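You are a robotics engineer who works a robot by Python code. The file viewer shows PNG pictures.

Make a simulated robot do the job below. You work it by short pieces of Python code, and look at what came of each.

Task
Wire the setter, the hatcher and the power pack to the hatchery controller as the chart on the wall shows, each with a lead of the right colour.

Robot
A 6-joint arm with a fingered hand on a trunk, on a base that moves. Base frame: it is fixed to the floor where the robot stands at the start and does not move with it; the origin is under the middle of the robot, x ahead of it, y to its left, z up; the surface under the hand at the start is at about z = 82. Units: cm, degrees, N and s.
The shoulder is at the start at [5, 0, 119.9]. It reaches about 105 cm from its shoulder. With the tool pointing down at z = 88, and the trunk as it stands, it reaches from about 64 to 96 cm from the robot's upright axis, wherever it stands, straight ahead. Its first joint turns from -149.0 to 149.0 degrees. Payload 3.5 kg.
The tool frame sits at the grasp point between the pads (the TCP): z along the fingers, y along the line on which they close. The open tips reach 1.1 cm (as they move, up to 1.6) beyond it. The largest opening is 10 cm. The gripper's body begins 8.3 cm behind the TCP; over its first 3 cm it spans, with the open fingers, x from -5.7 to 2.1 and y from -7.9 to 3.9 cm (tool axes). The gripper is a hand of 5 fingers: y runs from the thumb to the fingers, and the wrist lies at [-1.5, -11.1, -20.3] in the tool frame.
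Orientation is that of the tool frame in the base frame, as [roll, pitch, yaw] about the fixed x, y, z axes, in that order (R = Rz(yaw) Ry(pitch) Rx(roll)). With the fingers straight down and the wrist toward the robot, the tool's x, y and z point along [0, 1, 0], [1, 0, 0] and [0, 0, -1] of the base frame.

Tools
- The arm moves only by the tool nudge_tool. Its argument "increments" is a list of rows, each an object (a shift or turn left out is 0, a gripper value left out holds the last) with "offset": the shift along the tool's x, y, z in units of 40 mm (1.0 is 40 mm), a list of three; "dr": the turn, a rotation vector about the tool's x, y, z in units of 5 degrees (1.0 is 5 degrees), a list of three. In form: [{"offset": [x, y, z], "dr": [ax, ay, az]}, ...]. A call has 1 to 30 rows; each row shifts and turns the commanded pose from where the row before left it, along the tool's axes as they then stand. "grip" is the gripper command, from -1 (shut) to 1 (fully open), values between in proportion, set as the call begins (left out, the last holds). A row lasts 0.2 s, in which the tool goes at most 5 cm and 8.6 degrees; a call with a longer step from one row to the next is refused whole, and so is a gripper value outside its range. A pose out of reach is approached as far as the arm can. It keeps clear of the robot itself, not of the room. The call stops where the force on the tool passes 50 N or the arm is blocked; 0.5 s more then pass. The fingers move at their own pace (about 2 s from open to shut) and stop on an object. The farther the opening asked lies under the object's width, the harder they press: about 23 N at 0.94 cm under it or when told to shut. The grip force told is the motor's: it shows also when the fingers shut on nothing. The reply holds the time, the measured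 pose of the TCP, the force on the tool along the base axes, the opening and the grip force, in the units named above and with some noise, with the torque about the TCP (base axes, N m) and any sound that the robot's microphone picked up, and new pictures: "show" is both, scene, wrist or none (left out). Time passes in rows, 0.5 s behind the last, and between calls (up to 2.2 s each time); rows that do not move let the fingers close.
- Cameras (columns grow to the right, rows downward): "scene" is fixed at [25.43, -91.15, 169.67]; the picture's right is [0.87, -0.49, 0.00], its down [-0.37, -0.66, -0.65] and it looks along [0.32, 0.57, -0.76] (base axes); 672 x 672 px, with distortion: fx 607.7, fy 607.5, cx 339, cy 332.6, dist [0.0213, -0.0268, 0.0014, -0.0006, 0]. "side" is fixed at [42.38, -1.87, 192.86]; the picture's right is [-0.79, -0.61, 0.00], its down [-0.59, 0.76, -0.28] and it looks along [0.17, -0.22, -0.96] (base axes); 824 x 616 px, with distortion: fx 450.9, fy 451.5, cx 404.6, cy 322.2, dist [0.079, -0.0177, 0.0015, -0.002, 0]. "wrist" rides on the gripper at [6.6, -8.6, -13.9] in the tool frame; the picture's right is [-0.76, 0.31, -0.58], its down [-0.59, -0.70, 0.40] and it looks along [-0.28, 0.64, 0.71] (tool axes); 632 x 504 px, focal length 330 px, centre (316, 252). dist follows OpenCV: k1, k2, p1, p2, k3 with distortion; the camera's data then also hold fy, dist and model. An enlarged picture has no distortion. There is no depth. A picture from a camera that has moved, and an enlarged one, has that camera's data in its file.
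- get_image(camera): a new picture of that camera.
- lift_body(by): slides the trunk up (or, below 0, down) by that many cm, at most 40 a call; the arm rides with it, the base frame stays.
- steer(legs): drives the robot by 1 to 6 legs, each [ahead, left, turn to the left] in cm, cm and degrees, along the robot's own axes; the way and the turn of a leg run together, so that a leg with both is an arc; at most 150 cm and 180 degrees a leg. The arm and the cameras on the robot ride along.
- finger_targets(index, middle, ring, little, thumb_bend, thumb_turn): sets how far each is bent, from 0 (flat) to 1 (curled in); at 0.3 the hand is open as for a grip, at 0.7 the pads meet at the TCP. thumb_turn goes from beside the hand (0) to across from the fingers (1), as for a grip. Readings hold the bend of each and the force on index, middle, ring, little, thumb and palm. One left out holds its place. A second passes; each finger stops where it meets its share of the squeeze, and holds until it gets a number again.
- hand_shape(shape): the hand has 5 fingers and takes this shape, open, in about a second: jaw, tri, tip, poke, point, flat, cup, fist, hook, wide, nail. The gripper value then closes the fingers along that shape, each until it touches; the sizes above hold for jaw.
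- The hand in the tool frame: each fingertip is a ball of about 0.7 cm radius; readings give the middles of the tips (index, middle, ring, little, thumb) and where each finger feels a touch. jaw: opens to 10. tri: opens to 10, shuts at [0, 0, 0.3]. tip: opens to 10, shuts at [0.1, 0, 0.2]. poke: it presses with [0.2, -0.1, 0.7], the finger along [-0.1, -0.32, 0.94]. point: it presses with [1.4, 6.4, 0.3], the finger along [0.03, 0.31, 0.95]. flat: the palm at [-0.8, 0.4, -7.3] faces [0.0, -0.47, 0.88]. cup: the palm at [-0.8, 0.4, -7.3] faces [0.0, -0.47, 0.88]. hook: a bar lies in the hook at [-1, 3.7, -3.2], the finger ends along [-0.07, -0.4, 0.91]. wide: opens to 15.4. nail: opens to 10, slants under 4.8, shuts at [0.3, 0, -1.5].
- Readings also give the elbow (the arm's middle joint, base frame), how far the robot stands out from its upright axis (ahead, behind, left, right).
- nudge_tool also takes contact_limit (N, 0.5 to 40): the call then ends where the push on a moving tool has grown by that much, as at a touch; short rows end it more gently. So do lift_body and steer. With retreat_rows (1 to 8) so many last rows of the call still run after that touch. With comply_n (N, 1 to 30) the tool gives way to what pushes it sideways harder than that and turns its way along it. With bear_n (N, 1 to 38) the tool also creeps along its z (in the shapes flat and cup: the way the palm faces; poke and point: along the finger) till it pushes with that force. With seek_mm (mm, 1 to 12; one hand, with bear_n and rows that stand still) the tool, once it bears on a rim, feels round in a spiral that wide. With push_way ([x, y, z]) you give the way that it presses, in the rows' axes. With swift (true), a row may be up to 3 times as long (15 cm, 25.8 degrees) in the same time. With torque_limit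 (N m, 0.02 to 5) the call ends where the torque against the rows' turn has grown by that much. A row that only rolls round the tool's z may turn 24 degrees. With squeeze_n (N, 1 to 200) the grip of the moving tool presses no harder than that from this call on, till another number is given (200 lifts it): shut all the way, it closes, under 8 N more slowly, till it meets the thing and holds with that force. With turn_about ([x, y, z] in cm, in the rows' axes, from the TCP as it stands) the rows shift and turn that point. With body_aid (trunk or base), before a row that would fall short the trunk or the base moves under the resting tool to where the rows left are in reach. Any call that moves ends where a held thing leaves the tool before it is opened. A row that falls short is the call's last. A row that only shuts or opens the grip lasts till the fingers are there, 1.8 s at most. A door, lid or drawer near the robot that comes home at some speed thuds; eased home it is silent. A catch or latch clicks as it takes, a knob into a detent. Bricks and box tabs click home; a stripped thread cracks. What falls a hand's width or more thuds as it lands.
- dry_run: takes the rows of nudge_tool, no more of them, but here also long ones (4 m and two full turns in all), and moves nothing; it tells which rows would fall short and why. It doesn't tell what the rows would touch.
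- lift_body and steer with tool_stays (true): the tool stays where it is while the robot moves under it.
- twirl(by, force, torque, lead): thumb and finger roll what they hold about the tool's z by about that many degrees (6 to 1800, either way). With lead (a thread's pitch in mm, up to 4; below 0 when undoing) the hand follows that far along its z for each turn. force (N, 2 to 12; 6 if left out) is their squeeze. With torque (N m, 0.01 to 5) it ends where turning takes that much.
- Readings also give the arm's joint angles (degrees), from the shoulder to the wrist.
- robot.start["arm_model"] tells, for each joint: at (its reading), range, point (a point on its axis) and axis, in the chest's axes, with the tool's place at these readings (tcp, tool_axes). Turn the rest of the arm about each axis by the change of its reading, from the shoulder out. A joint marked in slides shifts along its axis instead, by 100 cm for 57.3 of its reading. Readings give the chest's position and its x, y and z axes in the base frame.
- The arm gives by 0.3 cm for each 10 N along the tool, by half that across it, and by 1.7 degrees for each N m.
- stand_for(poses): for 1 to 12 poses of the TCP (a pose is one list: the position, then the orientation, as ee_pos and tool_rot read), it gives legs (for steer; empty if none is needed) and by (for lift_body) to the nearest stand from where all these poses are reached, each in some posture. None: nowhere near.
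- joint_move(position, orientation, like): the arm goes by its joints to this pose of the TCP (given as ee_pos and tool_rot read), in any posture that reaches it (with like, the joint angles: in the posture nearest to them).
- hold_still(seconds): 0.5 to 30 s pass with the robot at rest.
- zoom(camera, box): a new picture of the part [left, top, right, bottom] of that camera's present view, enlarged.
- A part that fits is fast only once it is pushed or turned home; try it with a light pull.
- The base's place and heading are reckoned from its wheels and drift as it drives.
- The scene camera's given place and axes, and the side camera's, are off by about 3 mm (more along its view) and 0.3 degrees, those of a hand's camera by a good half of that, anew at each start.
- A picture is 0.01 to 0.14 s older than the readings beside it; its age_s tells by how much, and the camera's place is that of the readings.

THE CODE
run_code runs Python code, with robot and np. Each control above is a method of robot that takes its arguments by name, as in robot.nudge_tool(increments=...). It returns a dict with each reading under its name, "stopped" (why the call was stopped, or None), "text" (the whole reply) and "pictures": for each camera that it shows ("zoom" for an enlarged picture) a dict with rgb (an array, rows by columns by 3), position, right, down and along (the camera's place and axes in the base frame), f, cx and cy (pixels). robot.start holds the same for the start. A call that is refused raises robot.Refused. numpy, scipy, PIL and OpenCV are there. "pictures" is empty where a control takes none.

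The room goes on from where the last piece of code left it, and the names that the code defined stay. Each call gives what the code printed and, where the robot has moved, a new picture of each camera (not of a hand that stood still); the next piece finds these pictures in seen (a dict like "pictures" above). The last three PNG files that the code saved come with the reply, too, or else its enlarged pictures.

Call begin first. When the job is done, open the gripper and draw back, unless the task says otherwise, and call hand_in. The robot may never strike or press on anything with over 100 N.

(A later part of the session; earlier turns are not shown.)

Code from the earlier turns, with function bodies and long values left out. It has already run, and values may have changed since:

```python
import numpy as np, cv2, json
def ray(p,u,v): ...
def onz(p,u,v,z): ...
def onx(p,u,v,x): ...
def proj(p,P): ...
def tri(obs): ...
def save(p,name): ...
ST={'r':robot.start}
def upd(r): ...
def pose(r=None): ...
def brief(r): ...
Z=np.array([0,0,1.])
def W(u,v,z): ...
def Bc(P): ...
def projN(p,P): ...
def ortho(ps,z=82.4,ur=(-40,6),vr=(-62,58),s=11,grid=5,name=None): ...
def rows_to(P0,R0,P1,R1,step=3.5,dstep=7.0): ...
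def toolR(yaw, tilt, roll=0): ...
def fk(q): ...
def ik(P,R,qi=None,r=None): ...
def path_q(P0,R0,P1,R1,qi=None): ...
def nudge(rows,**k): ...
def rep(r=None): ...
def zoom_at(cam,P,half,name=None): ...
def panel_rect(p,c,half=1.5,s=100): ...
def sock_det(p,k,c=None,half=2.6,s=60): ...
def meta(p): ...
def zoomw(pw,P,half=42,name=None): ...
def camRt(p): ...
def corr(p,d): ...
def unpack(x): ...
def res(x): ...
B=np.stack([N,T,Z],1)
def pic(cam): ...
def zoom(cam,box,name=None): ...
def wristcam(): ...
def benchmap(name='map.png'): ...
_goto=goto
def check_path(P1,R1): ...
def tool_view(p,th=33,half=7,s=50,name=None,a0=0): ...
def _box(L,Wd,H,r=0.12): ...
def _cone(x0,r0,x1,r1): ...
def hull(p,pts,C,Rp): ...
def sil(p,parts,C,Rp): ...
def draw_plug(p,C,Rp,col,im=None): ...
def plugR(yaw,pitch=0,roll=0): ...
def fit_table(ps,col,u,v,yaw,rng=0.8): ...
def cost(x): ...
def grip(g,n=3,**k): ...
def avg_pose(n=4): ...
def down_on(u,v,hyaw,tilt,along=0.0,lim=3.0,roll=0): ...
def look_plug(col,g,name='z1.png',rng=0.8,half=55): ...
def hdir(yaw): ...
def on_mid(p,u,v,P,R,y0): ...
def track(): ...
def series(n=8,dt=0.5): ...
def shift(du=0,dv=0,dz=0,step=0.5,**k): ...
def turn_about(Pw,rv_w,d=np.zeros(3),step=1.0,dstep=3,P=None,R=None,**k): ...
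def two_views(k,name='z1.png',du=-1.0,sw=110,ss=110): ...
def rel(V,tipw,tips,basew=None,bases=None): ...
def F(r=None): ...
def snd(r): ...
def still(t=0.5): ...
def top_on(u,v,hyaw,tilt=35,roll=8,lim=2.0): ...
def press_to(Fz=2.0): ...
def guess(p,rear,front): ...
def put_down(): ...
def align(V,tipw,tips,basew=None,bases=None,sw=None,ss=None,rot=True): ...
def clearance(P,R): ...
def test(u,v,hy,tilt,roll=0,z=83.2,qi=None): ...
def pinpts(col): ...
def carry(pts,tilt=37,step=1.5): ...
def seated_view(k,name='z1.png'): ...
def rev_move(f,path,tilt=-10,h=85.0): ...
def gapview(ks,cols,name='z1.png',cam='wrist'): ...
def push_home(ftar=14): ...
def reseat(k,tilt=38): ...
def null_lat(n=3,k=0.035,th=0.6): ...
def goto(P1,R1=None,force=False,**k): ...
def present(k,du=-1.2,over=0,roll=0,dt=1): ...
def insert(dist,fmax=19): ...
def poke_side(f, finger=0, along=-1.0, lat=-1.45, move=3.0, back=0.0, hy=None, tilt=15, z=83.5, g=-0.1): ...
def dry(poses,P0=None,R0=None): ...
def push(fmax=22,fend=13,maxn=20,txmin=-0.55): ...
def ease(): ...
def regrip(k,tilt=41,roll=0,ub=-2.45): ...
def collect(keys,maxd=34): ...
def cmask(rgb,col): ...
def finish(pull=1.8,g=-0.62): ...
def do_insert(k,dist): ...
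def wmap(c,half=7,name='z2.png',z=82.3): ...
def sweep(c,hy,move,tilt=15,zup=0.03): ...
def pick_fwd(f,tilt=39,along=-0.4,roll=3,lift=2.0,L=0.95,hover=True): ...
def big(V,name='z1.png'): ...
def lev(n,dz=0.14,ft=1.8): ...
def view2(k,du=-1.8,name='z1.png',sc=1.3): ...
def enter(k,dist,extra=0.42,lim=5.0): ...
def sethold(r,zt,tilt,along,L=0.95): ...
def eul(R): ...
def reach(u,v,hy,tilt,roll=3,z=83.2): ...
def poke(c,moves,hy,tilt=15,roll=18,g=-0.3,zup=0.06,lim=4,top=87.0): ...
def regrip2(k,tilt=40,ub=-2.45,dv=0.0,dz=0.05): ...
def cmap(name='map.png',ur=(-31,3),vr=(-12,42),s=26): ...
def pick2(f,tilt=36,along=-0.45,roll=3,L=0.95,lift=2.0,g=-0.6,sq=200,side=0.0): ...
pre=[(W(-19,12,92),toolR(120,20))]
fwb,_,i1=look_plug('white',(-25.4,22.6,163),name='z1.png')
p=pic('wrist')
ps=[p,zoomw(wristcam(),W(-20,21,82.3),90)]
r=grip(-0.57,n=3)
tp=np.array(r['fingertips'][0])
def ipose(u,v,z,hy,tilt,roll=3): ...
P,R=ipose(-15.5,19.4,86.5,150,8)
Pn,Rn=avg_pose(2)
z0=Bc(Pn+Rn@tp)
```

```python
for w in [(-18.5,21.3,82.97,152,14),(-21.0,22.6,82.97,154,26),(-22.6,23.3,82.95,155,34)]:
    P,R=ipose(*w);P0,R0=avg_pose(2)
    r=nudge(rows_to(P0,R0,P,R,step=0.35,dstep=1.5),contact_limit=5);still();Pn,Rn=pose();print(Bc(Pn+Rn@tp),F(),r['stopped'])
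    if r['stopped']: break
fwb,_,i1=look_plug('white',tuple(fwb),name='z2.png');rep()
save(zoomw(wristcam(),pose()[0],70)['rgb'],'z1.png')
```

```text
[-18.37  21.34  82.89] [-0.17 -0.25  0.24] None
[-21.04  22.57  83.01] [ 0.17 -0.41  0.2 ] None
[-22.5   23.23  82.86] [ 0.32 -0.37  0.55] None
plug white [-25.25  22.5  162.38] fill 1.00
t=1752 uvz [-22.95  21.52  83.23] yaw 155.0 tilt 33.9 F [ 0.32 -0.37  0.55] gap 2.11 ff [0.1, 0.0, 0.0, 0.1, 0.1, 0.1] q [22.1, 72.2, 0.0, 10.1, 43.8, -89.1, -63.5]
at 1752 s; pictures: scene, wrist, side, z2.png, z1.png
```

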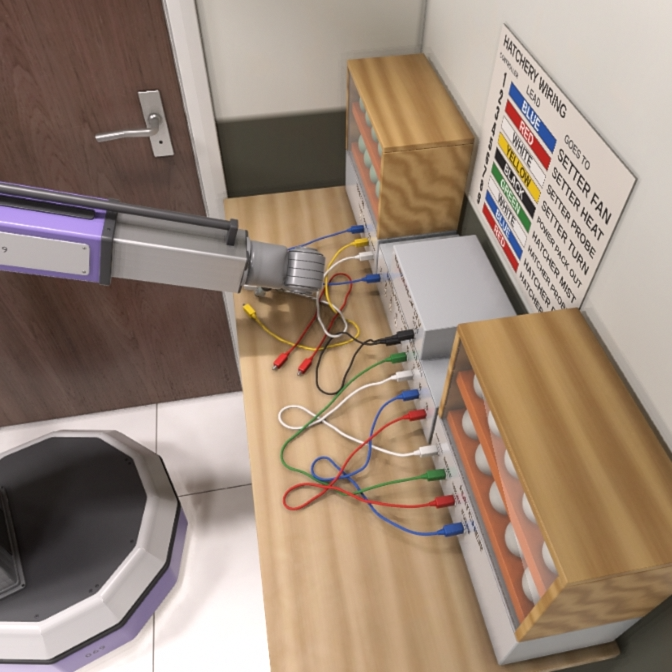

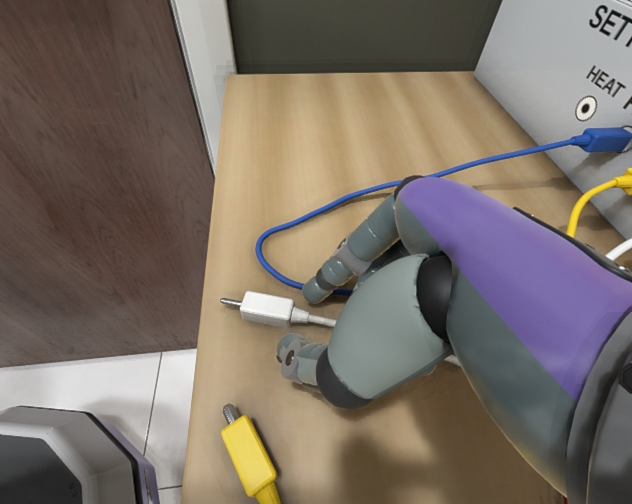

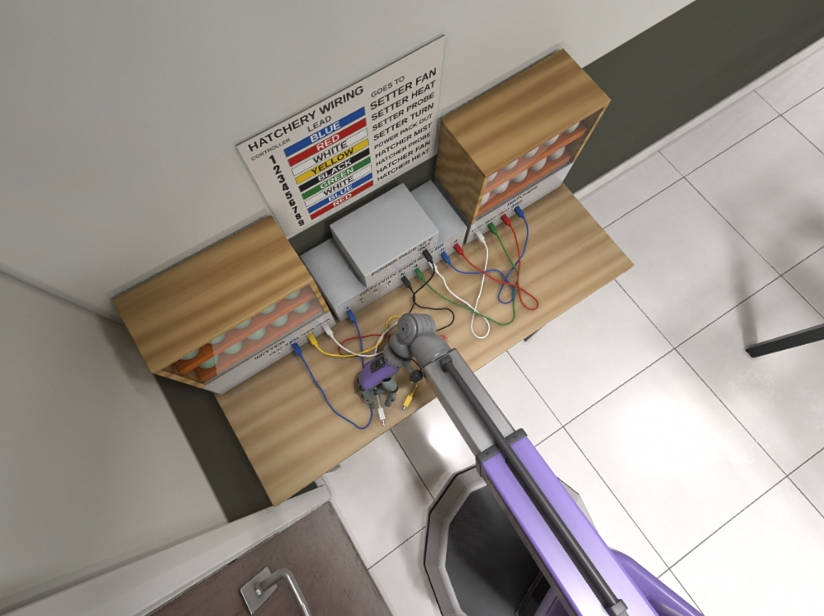

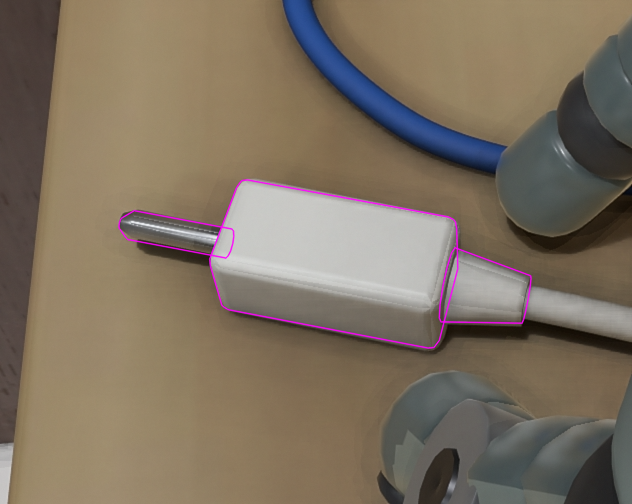

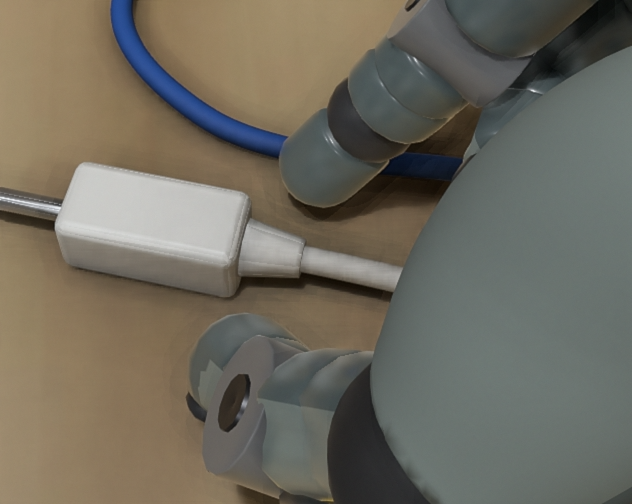

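```python
R=toolR(156,35,3);off=R@np.array([0.05,0,0.3]);off[2]=0
P0,R0=avg_pose(2);P2=W(fwb[0],fwb[1],P0[2]+0.02)+hdir(fwb[2])*(-0.5)-off
print(dry([(P2,R)]))
r=nudge(rows_to(P0,R0,P2,R,step=0.25,dstep=2),contact_limit=4);still();rep()
P0,R0=avg_pose(2);e=(P2-P0)@B;print(e)
if np.abs(e[:2]).max()>0.12: shift(e[0],e[1],0,step=0.1);still()
grip(-0.68,n=4);still()
for i in range(5):
    if F()[2]>1.0 : break
    shift(dz=-0.07,step=0.07);r=still()
zt=Bc(avg_pose(2)[0])[2];print(zt,F())
r=grip(-1,n=7,squeeze_n=200);rep();print(r['fingertips'][0],r['fingertips'][4],r['touch'])
sethold(r,min(zt,Bc(pose()[0])[2]),35,-0.5,L=1.35)
shift(dz=2.0,step=0.6);rep()
save(zoomw(wristcam(),pose()[0],60)['rgb'],'z1.png')
```

```text
ok
t=1756 uvz [-24.68  22.42  83.31] yaw 155.7 tilt 35.0 F [-0.64  0.6   1.33] gap 2.53 ff [0.0, 0.0, 0.0, 0.1, 0.1, 0.0] q [21.3, 71.7, 0.0, 9.5, 44.1, -89.6, -63.1] 
[-0.02 -0.04 -0.06]
83.175 [ 0.11 -0.18  4.4 ]
t=1767 uvz [-24.78  22.52  83.15] yaw 155.7 tilt 35.1 F [ 0.14 -0.17  4.18] gap 0.87 ff [22.0, 0.0, 0.0, 0.1, 23.0, 0.0] q [21.4, 71.5, 0.0, 9.5, 44.1, -89.4, -63.3] 
[0.08, 1.31, 0.4] [0.11, -0.77, 0.17] [[0.15, 0.98, 0.3], None, None, None, [0.13, -0.4, 0.16]]
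t=1768 uvz [-24.75  22.35  84.98] yaw 155.6 tilt 35.0 F [ 0.86 -0.34  0.  ] gap 0.86 ff [20.9, 0.0, 0.0, 0.1, 20.9, 0.0] q [21.3, 73.2, 0.0, 9.1, 44.0, -90.6, -62.2]
at 1768 s; pictures: scene, wrist, side, z1.png
```

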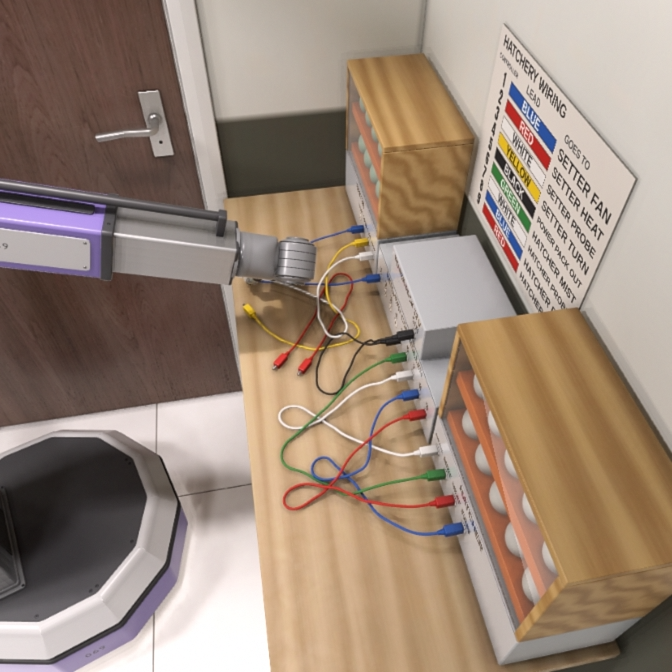

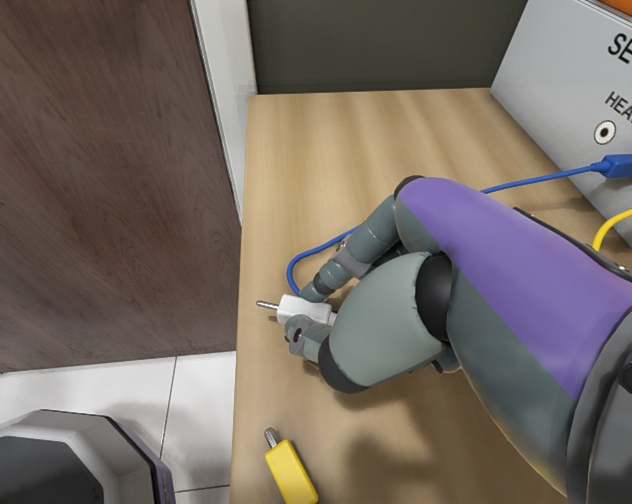

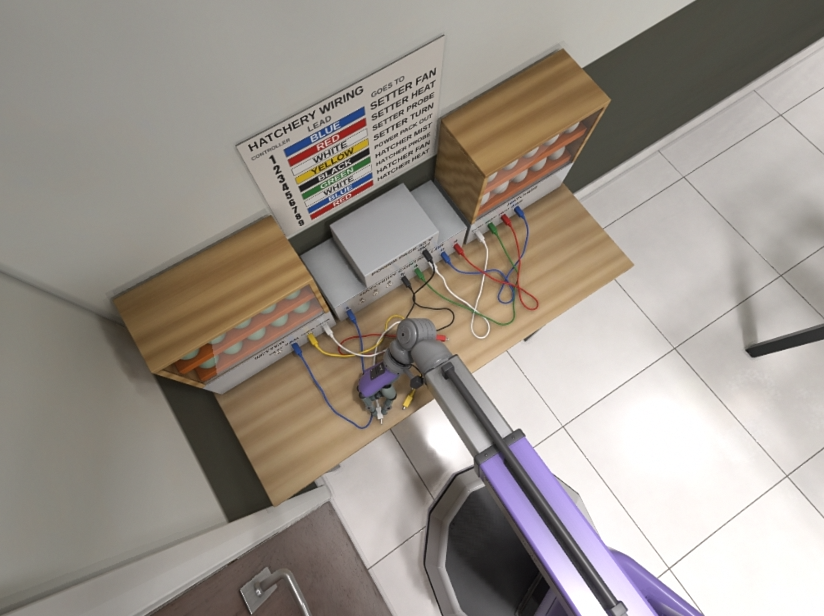

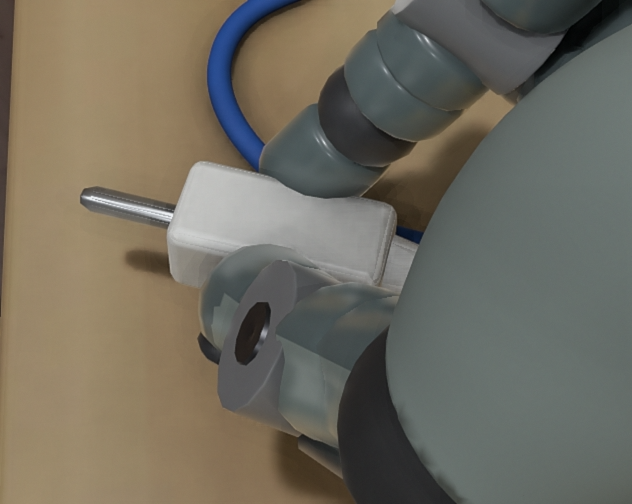

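```python
way=[(-23,23,87.5,140),(-19.5,23.5,89.5,110),(-15.5,22,91,80),(-11.5,18,91.5,50),(-9,13,91,25),(-7,8.5,89,3)]
print(dry([(W(*w[:3]),toolR(w[3],36)) for w in way]))
carry(way[:4],tilt=36,step=1.2)
save(zoom_at('scene',W(-13,14,84),80)['rgb'],'z1.png')
```

```text
ok
t=1770 uvz [-22.9   23.12  87.42] yaw 140.1 tilt 36.1 F [ 0.25  0.82 -1.4 ] gap 0.84 ff [21.1, 0.0, 0.1, 0.0, 21.1, 0.0] q [23.2, 74.0, 0.0, 7.5, 50.5, -81.8, -53.5] 
t=1772 uvz [-19.62  23.35  89.59] yaw 109.9 tilt 35.8 F [-0.13  0.06 -0.3 ] gap 0.84 ff [20.9, 0.0, 0.1, 0.1, 21.0, 0.0] q [22.3, 74.4, 0.0, 3.9, 52.1, -58.3, -33.7] 
t=1775 uvz [-15.45  22.08  91.03] yaw 80.1 tilt 36.1 F [-0.06 -0.44  0.9 ] gap 0.84 ff [22.2, 0.2, 0.0, 0.0, 22.3, 0.0] q [18.3, 75.1, 0.0, 2.0, 38.2, -35.1, -1.1] 
t=1778 uvz [-11.56  17.91  91.49] yaw 49.8 tilt 36.1 F [0.31 0.95 0.9 ] gap 0.79 ff [22.0, 0.0, 0.0, 0.0, 22.2, 0.1] q [13.6, 75.6, 0.0, 2.1, -12.2, -26.4, 66.1]
at 1778 s; pictures: scene, wrist, side, z1.png
```

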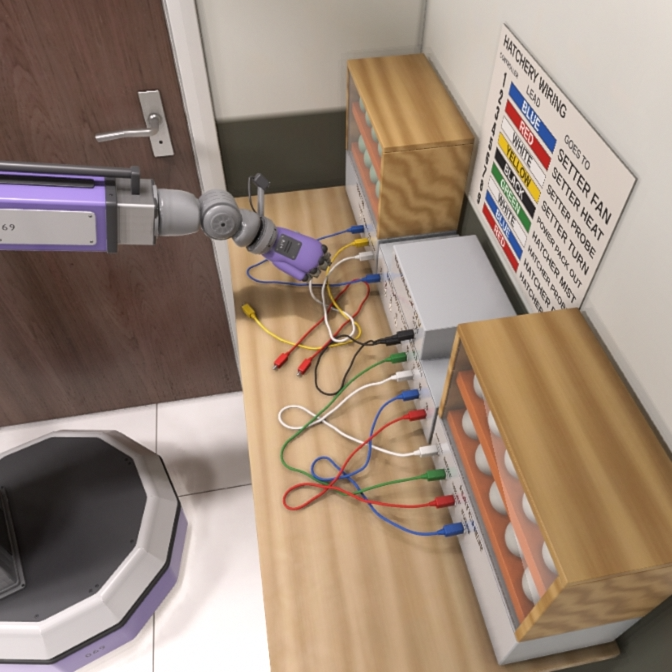

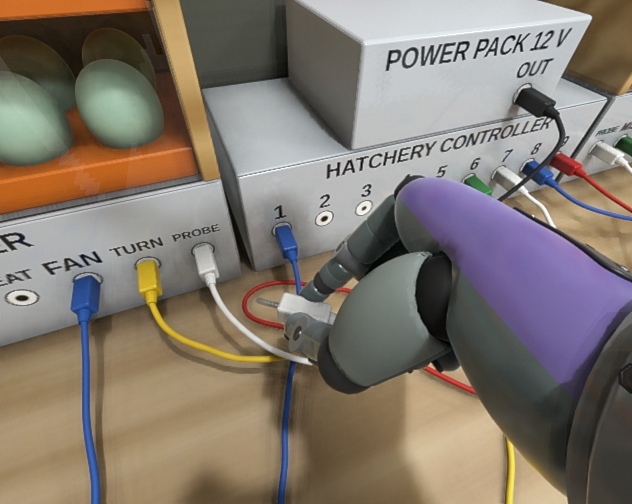

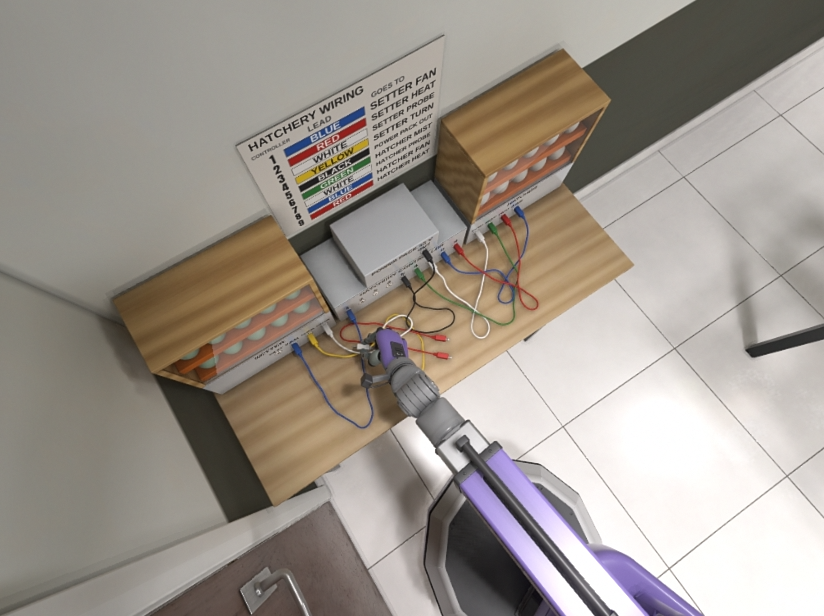

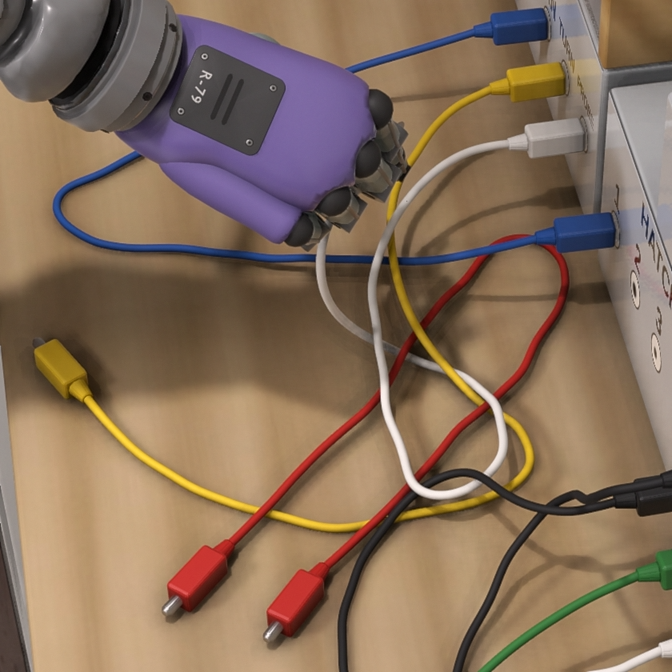

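```python
carry(way[4:],tilt=36,step=1.2)
V=present('3')
print(ST['r']['fingertips'][0],ST['r']['fingertips'][4])
save(zoom_at('scene',W(-11,10,84),70)['rgb'],'z2.png')
```

```text
t=1780 uvz [-8.89 13.09 91.06] yaw 25.4 tilt 35.9 F [-0.32 -0.   -0.1 ] gap 0.79 ff [22.0, 0.1, 0.1, 0.1, 22.3, 0.0] q [11.3, 76.1, 0.0, 4.0, -41.9, -39.8, 108.5] 
t=1783 uvz [-7.08  8.54 89.06] yaw 3.0 tilt 35.9 F [-0.63  0.31  1.4 ] gap 0.79 ff [22.2, 0.0, 0.1, 0.0, 22.3, 0.0] q [10.5, 75.3, 0.0, 7.0, -51.0, -55.5, 130.3] 
t=1788 uvz [-4.67  8.07 87.23] yaw -0.2 tilt 36.2 F [ 0.03  0.24 -0.05] gap 0.79 ff [22.1, 0.1, 0.0, 0.0, 22.1, 0.0] q [10.4, 74.2, 0.0, 8.9, -52.4, -57.3, 133.9] 
socket px [136.07 211.93] [871.59 231.39] 0.85 0.81 tri [ 0.   -0.02  0.06]
[0.16, 1.38, 0.25] [0.07, -0.68, 0.19]
at 1788 s; pictures: scene, wrist, side, z1.png, z2.png
```

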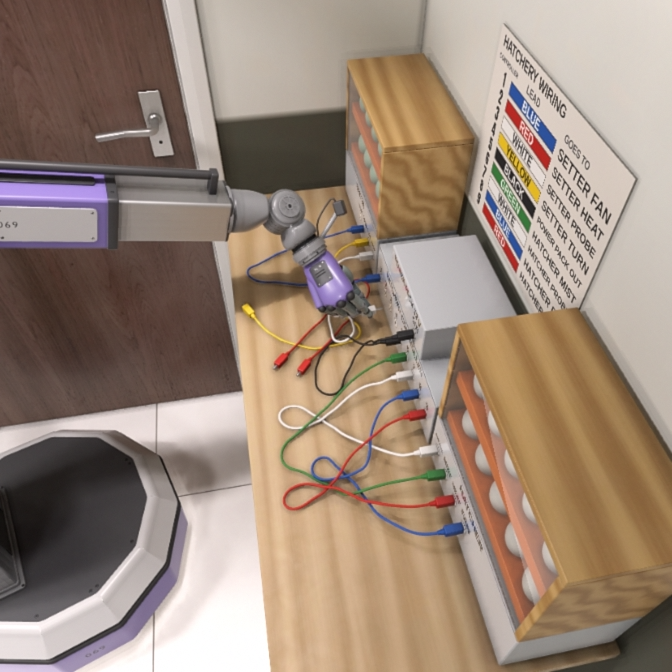

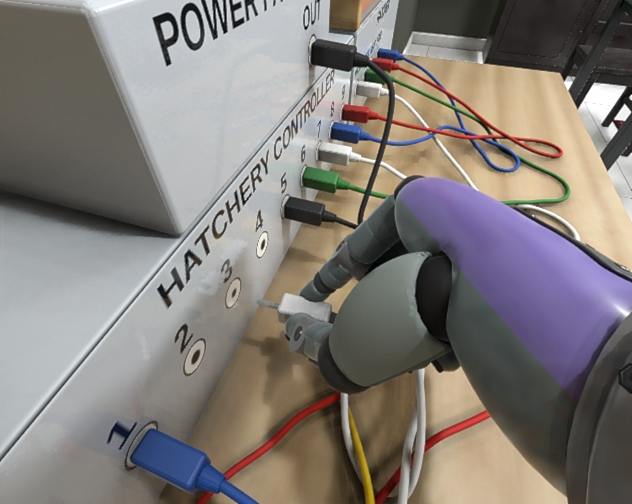

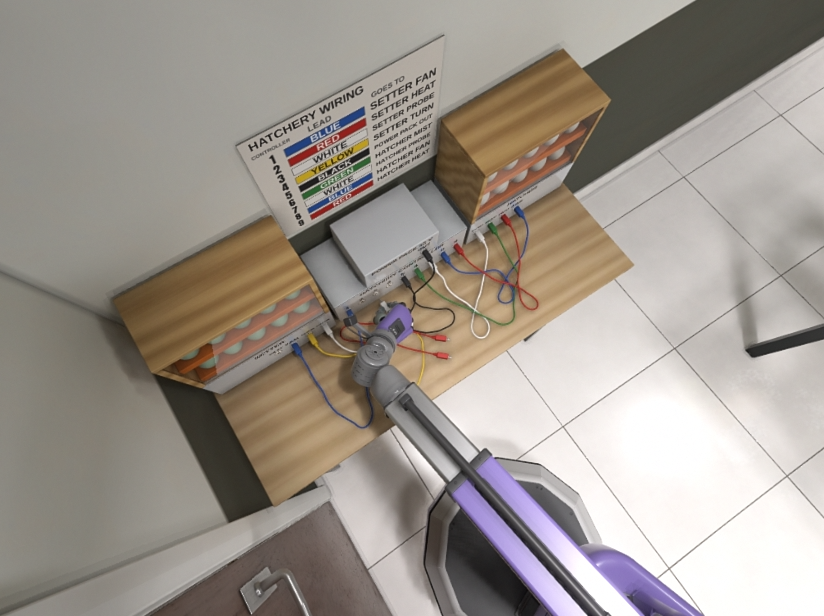

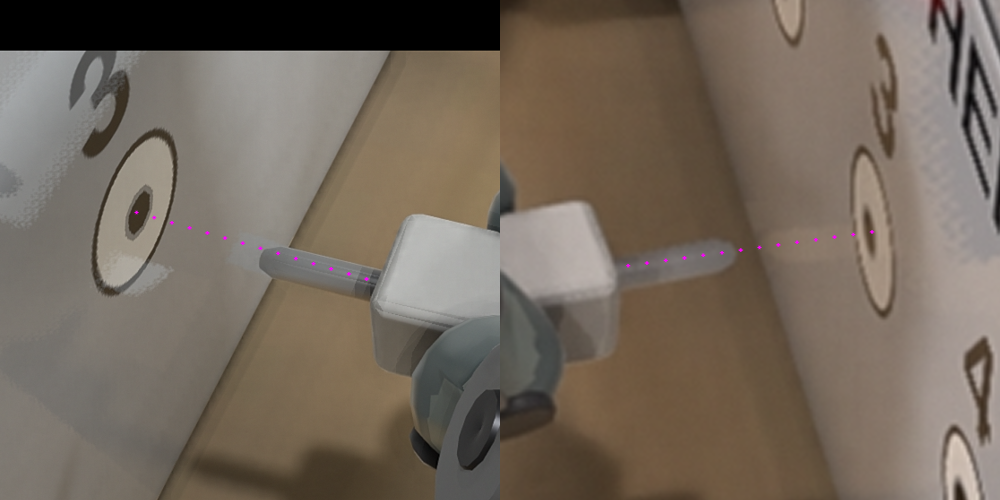

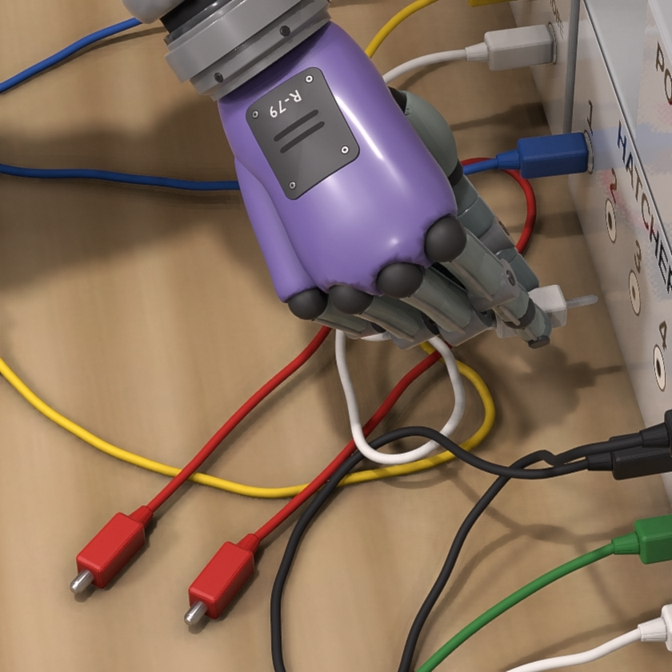

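```python
dist=align(V,(259,258),(737,253),(383,286),(612,277));shift(du=dist-0.55,step=0.25);still(1.5);rep()
V=two_views('3',du=-1.0)
```

```text
tip-socket [-1.42  0.06 -0.11] e [0.01, 0.01] len 1.35 yaw 3.8 pitch 0.1 e [0.01, 0.01]
t=1792 uvz [-3.76  8.33 87.3 ] yaw -3.1 tilt 36.2 F [-0.22  0.05 -0.11] gap 0.79 ff [22.1, 0.2, 0.1, 0.1, 22.2, 0.0] q [10.1, 74.8, 0.0, 9.8, -51.9, -59.9, 135.5] 
socket px [168.49 225.33] [843.66 235.7 ] 0.79 0.82 tri [-0.04 -0.04  0.04]
at 1791 s; pictures: scene, wrist, side, z1.png
```

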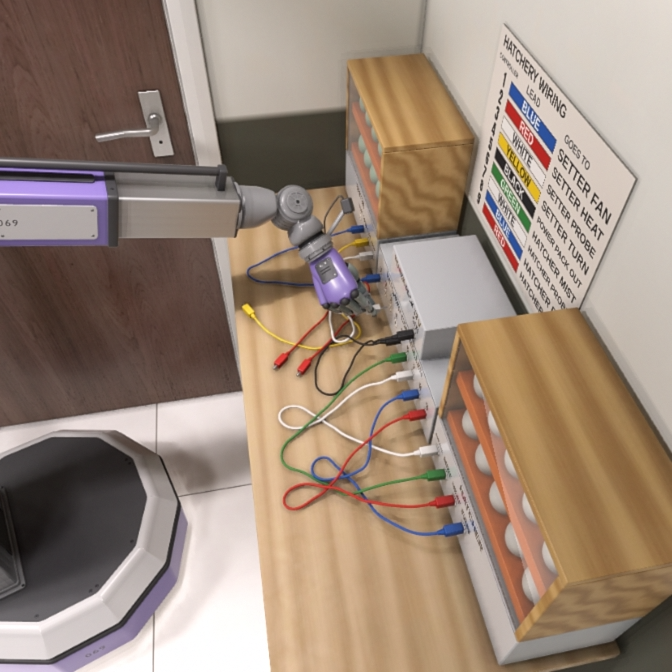

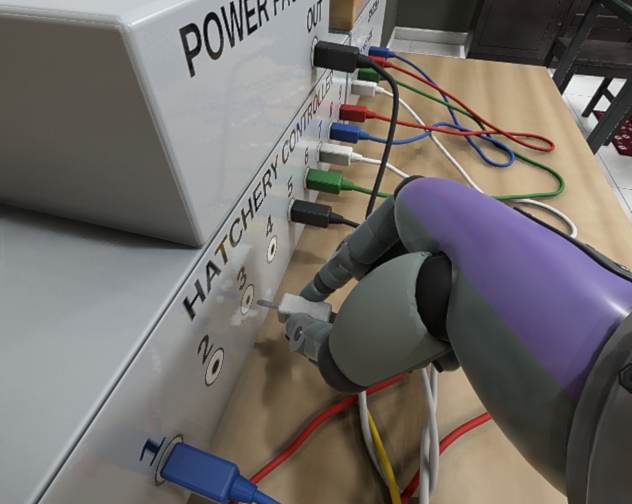

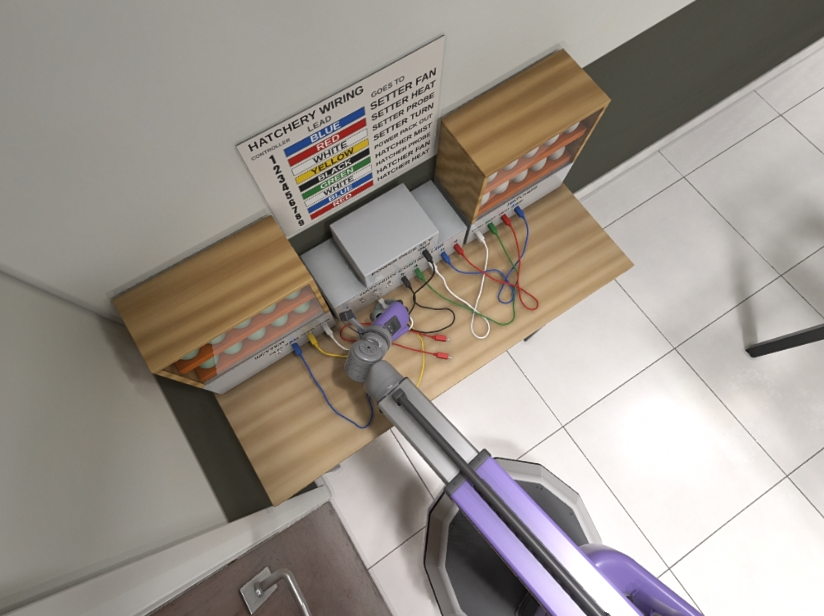

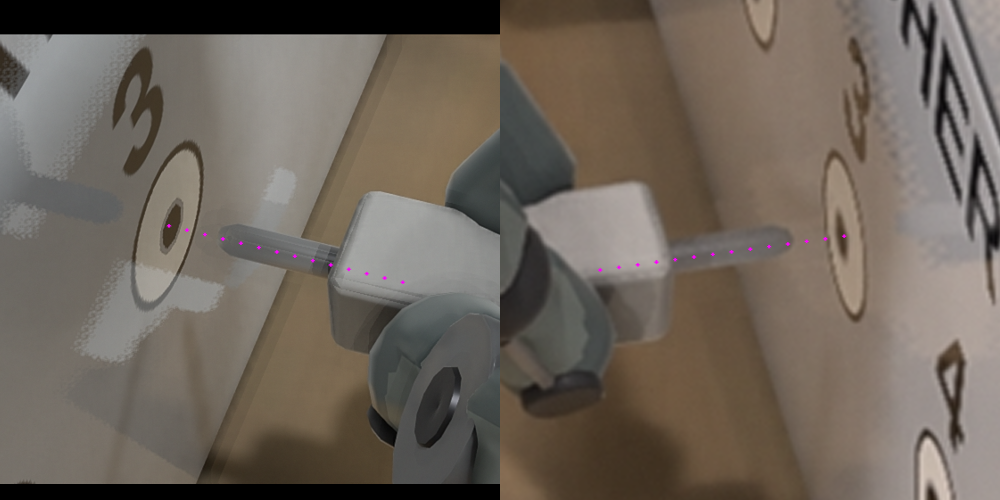

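```python
d,t,yp=rel(V,(219,237),(795,239),(342,262),(664,256))
if max(abs(d[1]),abs(d[2]))>0.06: shift(dv=-d[1],dz=-d[2],step=0.1);still()
e=enter('3',-d[0],extra=0.6,lim=4.5)
if e>0.3:
    null_lat(2);ok=push(fmax=17,txmin=-0.5);print(ok);rep()
V=view2('3',du=-1.3,sc=1.0)
```

```text
tip-socket [-0.55  0.01  0.03] e [0.06, 0.06] len 1.38 yaw 0.8 pitch -2.2 e [0.04, 0.04]
entry: in by 0.56 [-3.89 -0.71 -0.2 ] None [0.16, 1.38, 0.25] [0.07, -0.68, 0.19]
-2.47/-3.0/-0.09 | -2.42/-4.7/-0.24 | -2.22/-6.6/-0.24 | -2.04/-7.8/-0.24 | -2.08/-10.9/-0.16 | -1.90/-13.1/-0.13 | -1.64/-10.4/-0.01 ['heard: snap'] | -1.61/-12.6/-0.01 | -1.49/-15.5/-0.17 [-15.52   0.28  -1.46]
True
t=1809 uvz [-1.49  8.37 87.28] yaw -3.3 tilt 36.1 F [-15.52   0.28  -1.46] gap 0.86 ff [21.6, 0.0, 0.0, 0.0, 21.9, 0.0] q [10.3, 75.3, 0.0, 11.1, -51.5, -60.5, 134.9] 
socket px [147.94 189.05] [851.29 203.54] 0.17 0.17 tri [-0.23 -0.07  0.58]
at 1809 s; pictures: scene, wrist, side, z1.png
```

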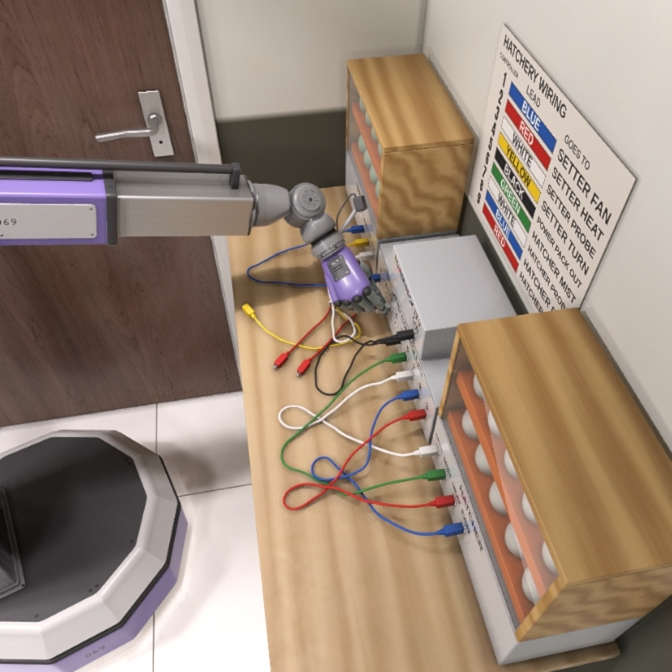

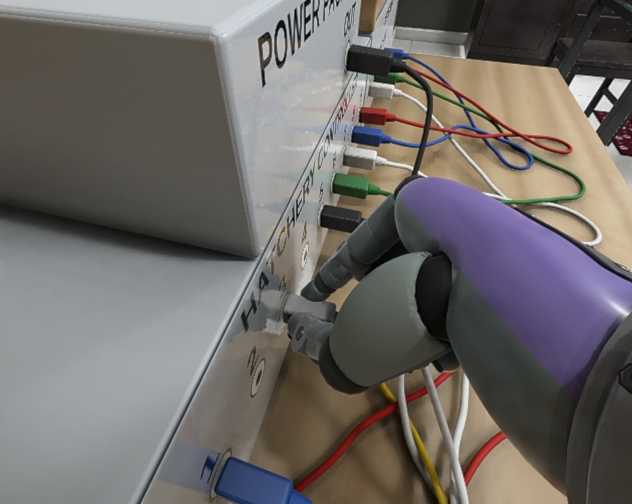

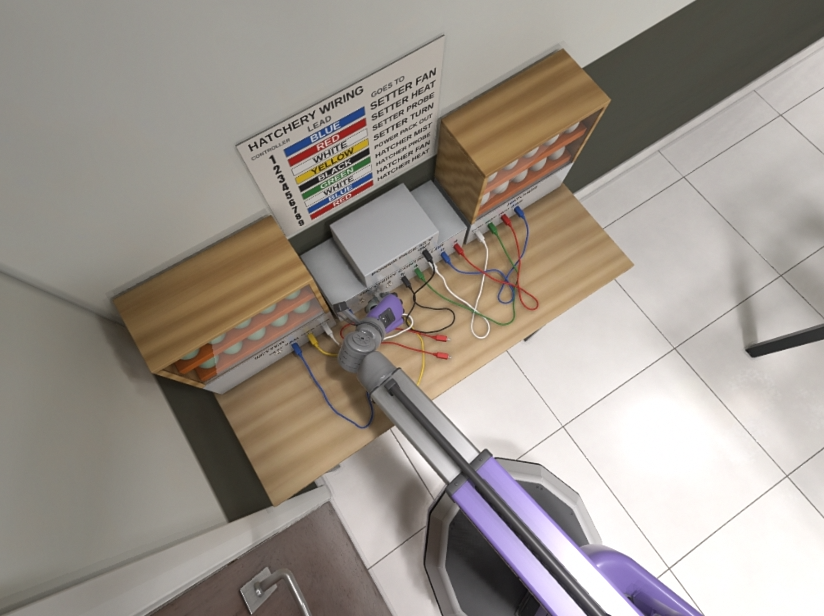

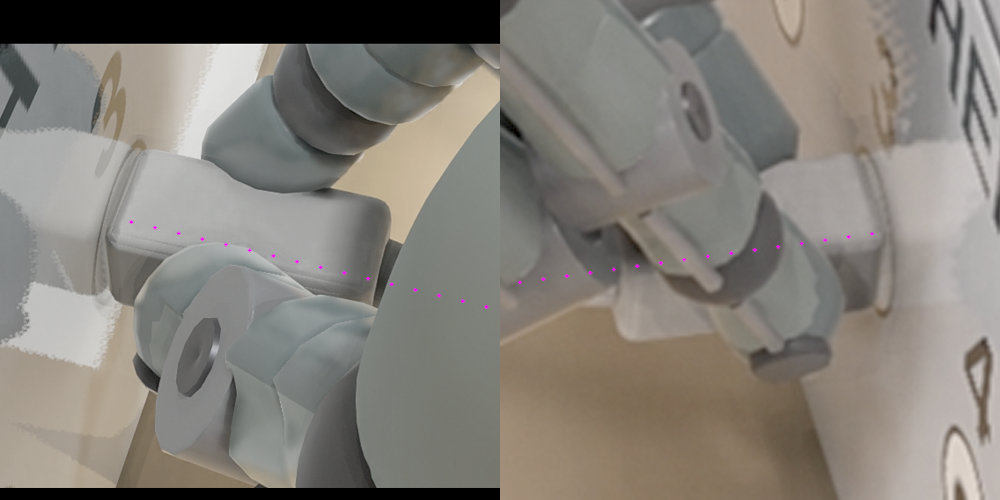

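```python
finish(pull=1.5)
way=[(W(-7,8,98),toolR(5,25)),(W(-11,-5,104),toolR(35,18)),(W(-14,-20,102),toolR(70,20))]
print(dry(way))
for P,R in way: goto(P,R)
still();m=cmap()
save(zoom_at('scene',W(-11,12,82.5),75)['rgb'],'z1.png')
```

```text
pull [(-1.63, -9.2), (-1.74, -3.2), (-1.66, 3.2)]
rest F [-1.43 -0.09 -0.8 ]
[] [0.2, 0.1, 0.0, 0.0, 0.1, 0.0] 1.92
[0.0, 0.0, 0.1, 0.1, 0.1, 0.0] []
t=1826 uvz [-4.58  8.22 91.8 ] yaw -3.1 tilt 36.3 F [-0.02 -0.07 -0.16] gap 2.58 ff [0.0, 0.0, 0.0, 0.1, 0.1, 0.0] q [9.9, 78.6, 0.0, 8.7, -50.3, -62.5, 132.2] 
ok
at 1832 s; pictures: scene, wrist, side, map.png, z1.png
```

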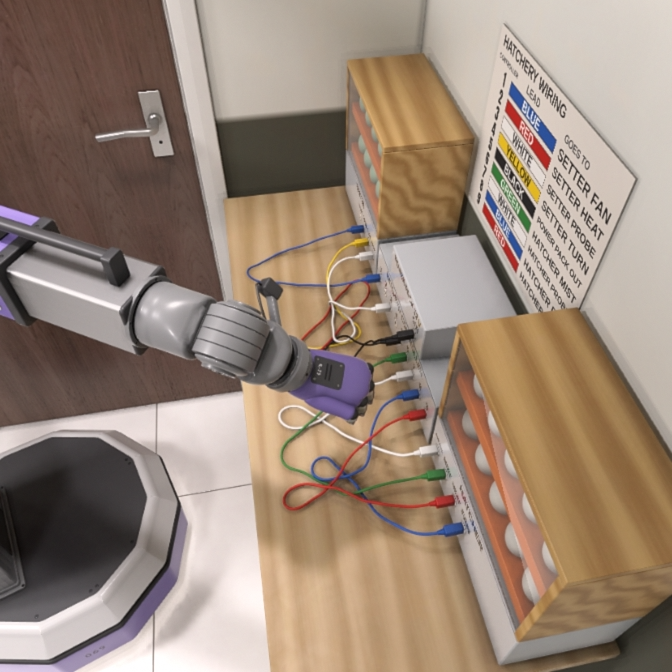

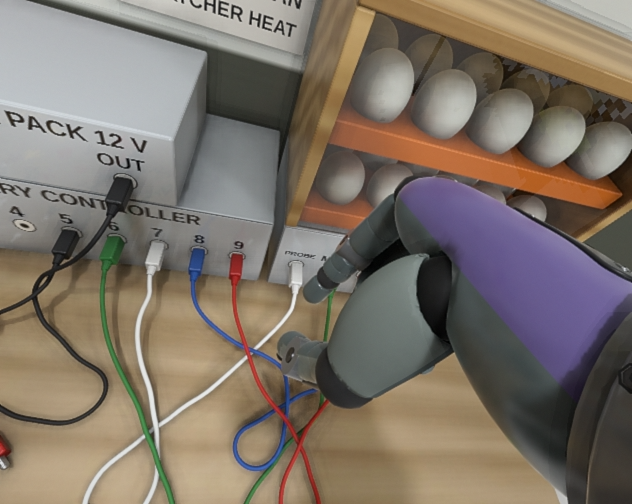

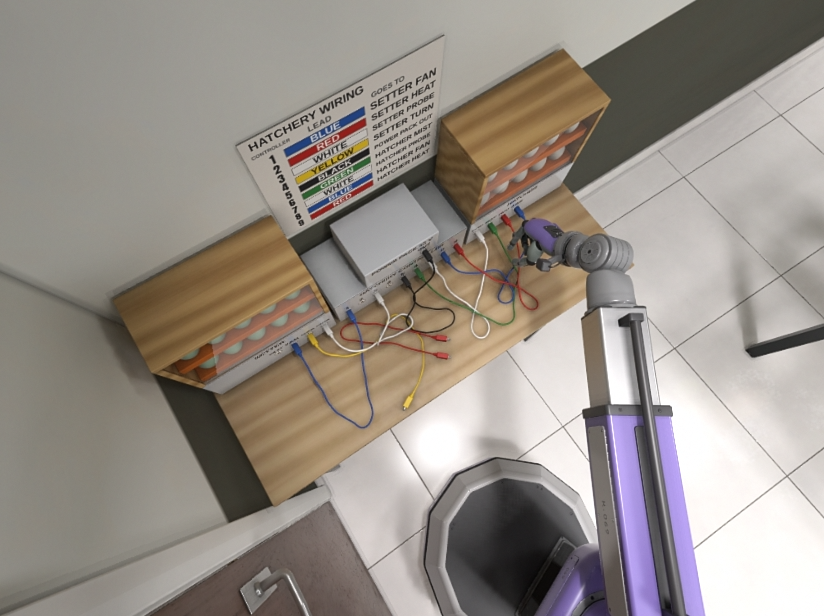

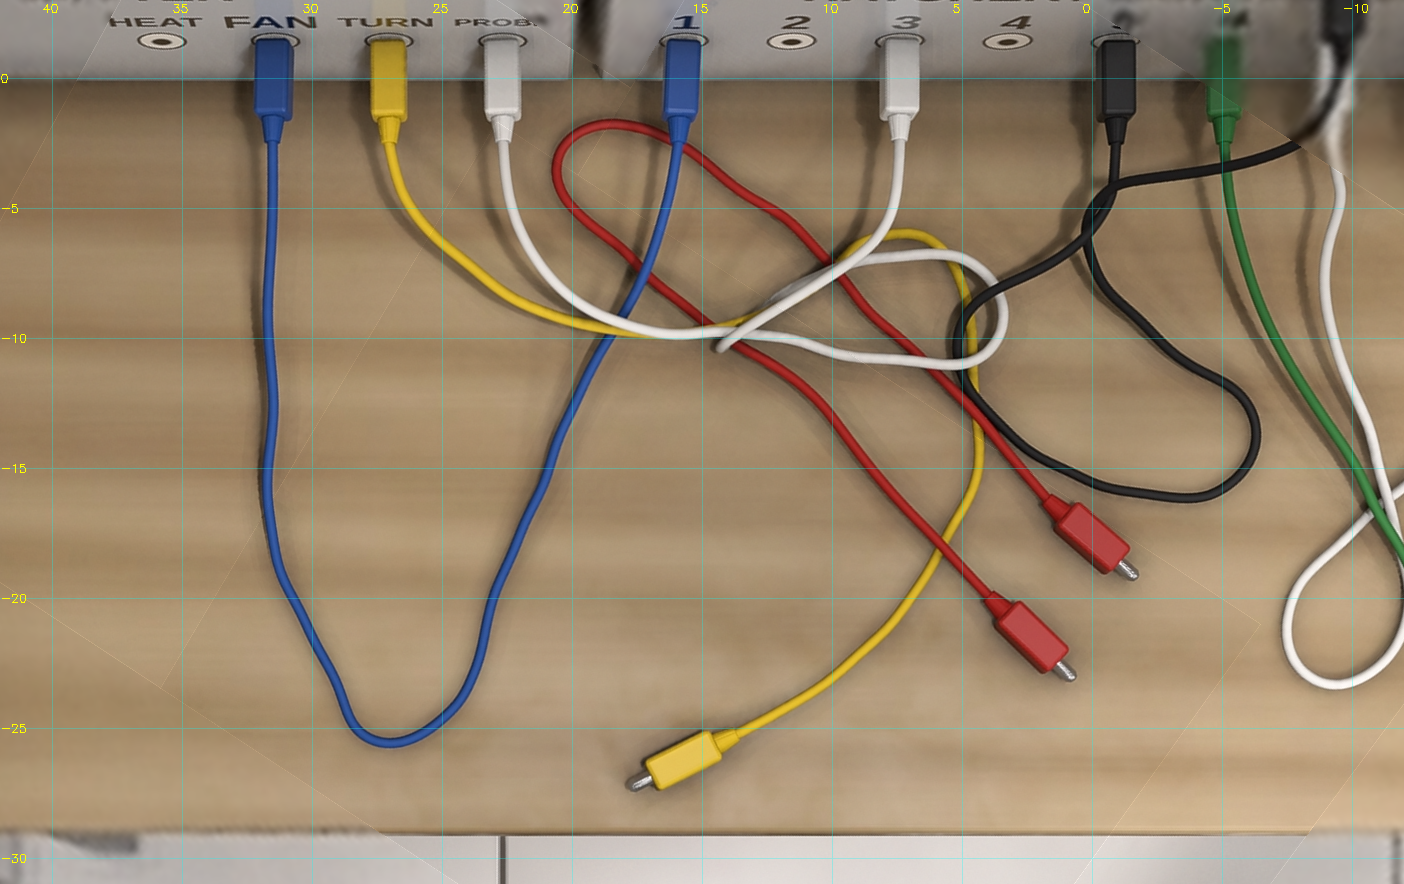

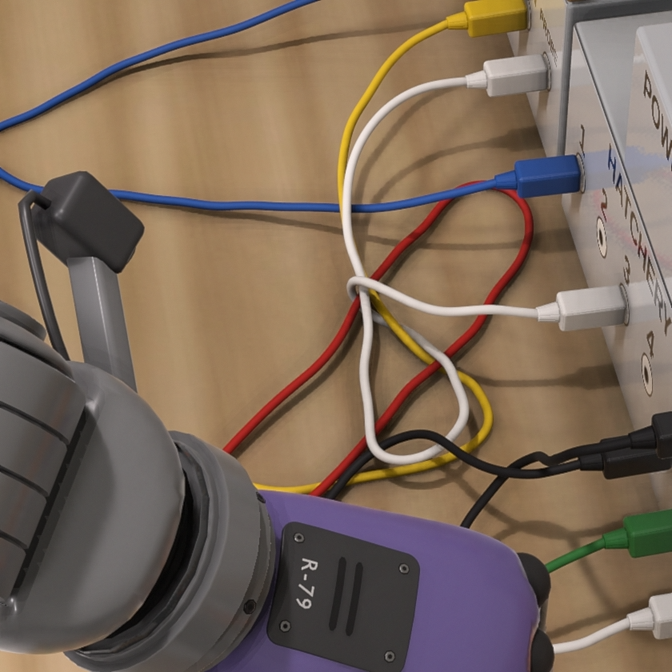

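```python
goto(W(-18,-4,91),toolR(100,15,5));still()
frb,_,i1=look_plug('red',(-21.6,2.3,-138),name='z2.png')
hy=frb[2]+180;tilt,roll=-8,4
path=[(-24,4.5,86.5,20),(-27.5,9,88,0),(-29.5,15,89,-15),(-27.5,25,89,-35),(-22.5,33,88,-48),(-18,37.5,86,-53)]
print(dry([(W(frb[0],frb[1],88),toolR(hy,tilt,roll)),(W(frb[0],frb[1],83.2),toolR(hy,tilt,roll))]+[(W(*w[:3]),toolR(w[3],tilt,roll)) for w in path]+[(W(-18,37.5,83.1),toolR(-53,tilt,roll))]))
grip(-0.57,n=2)
goto(W(frb[0],frb[1],88),toolR(hy,tilt,roll))
down_on(frb[0],frb[1],hy,tilt,along=0.2,roll=roll);still()
for i in range(3):
    if F()[2]>1.0: break
    shift(dz=-0.07,step=0.07);still()
r=grip(-1,n=7,squeeze_n=18);rep();print(r['fingertips'][0],r['fingertips'][4],r['touch'])
assert min(r['finger forces'][0],r['finger forces'][4])>3
shift(dz=2,step=0.6);rep()
save(zoomw(wristcam(),pose()[0],60)['rgb'],'z1.png')
```

```text
plug red [ -21.58    2.4  -134.79] fill 0.98
ok
STOP stopped in row 8: the force on the tool changed by as much as was asked; the commanded pose now lies on the row's line, as far along as the tool got
t=1843 uvz [-21.41   2.44  83.25] yaw 45.2 tilt -8.0 F [-0.6  -0.41 -0.2 ] gap 2.02 ff [0.0, 0.0, 0.0, 0.1, 0.0, 0.1] q [19.1, 73.2, 0.0, 3.2, -32.9, -57.4, 55.6] stopped in row 8: the force on the tool changed by as much as was asked; the commanded pose now lies on the row's line, as far along as the tool got
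err [ 0.01 -0.08] touch None
t=1847 uvz [-21.36   2.54  83.18] yaw 45.2 tilt -8.0 F [ 0.06 -0.13  0.85] gap 0.88 ff [16.3, 0.0, 0.0, 0.1, 16.0, 0.0] q [19.1, 73.1, 0.0, 3.2, -33.0, -57.3, 55.7] 
[0.15, 1.27, 0.31] [0.03, -1.0, 0.17] [[0.09, 1.0, 0.37], None, None, None, [0.08, -0.51, 0.23]]
t=1848 uvz [-21.33   2.56  85.26] yaw 45.2 tilt -7.9 F [-0.06  0.19  0.7 ] gap 0.88 ff [15.9, 0.1, 0.0, 0.0, 15.8, 0.0] q [19.1, 75.2, 0.0, 2.8, -32.2, -59.1, 54.4]
at 1848 s; pictures: scene, wrist, side, z2.png, z1.png
```

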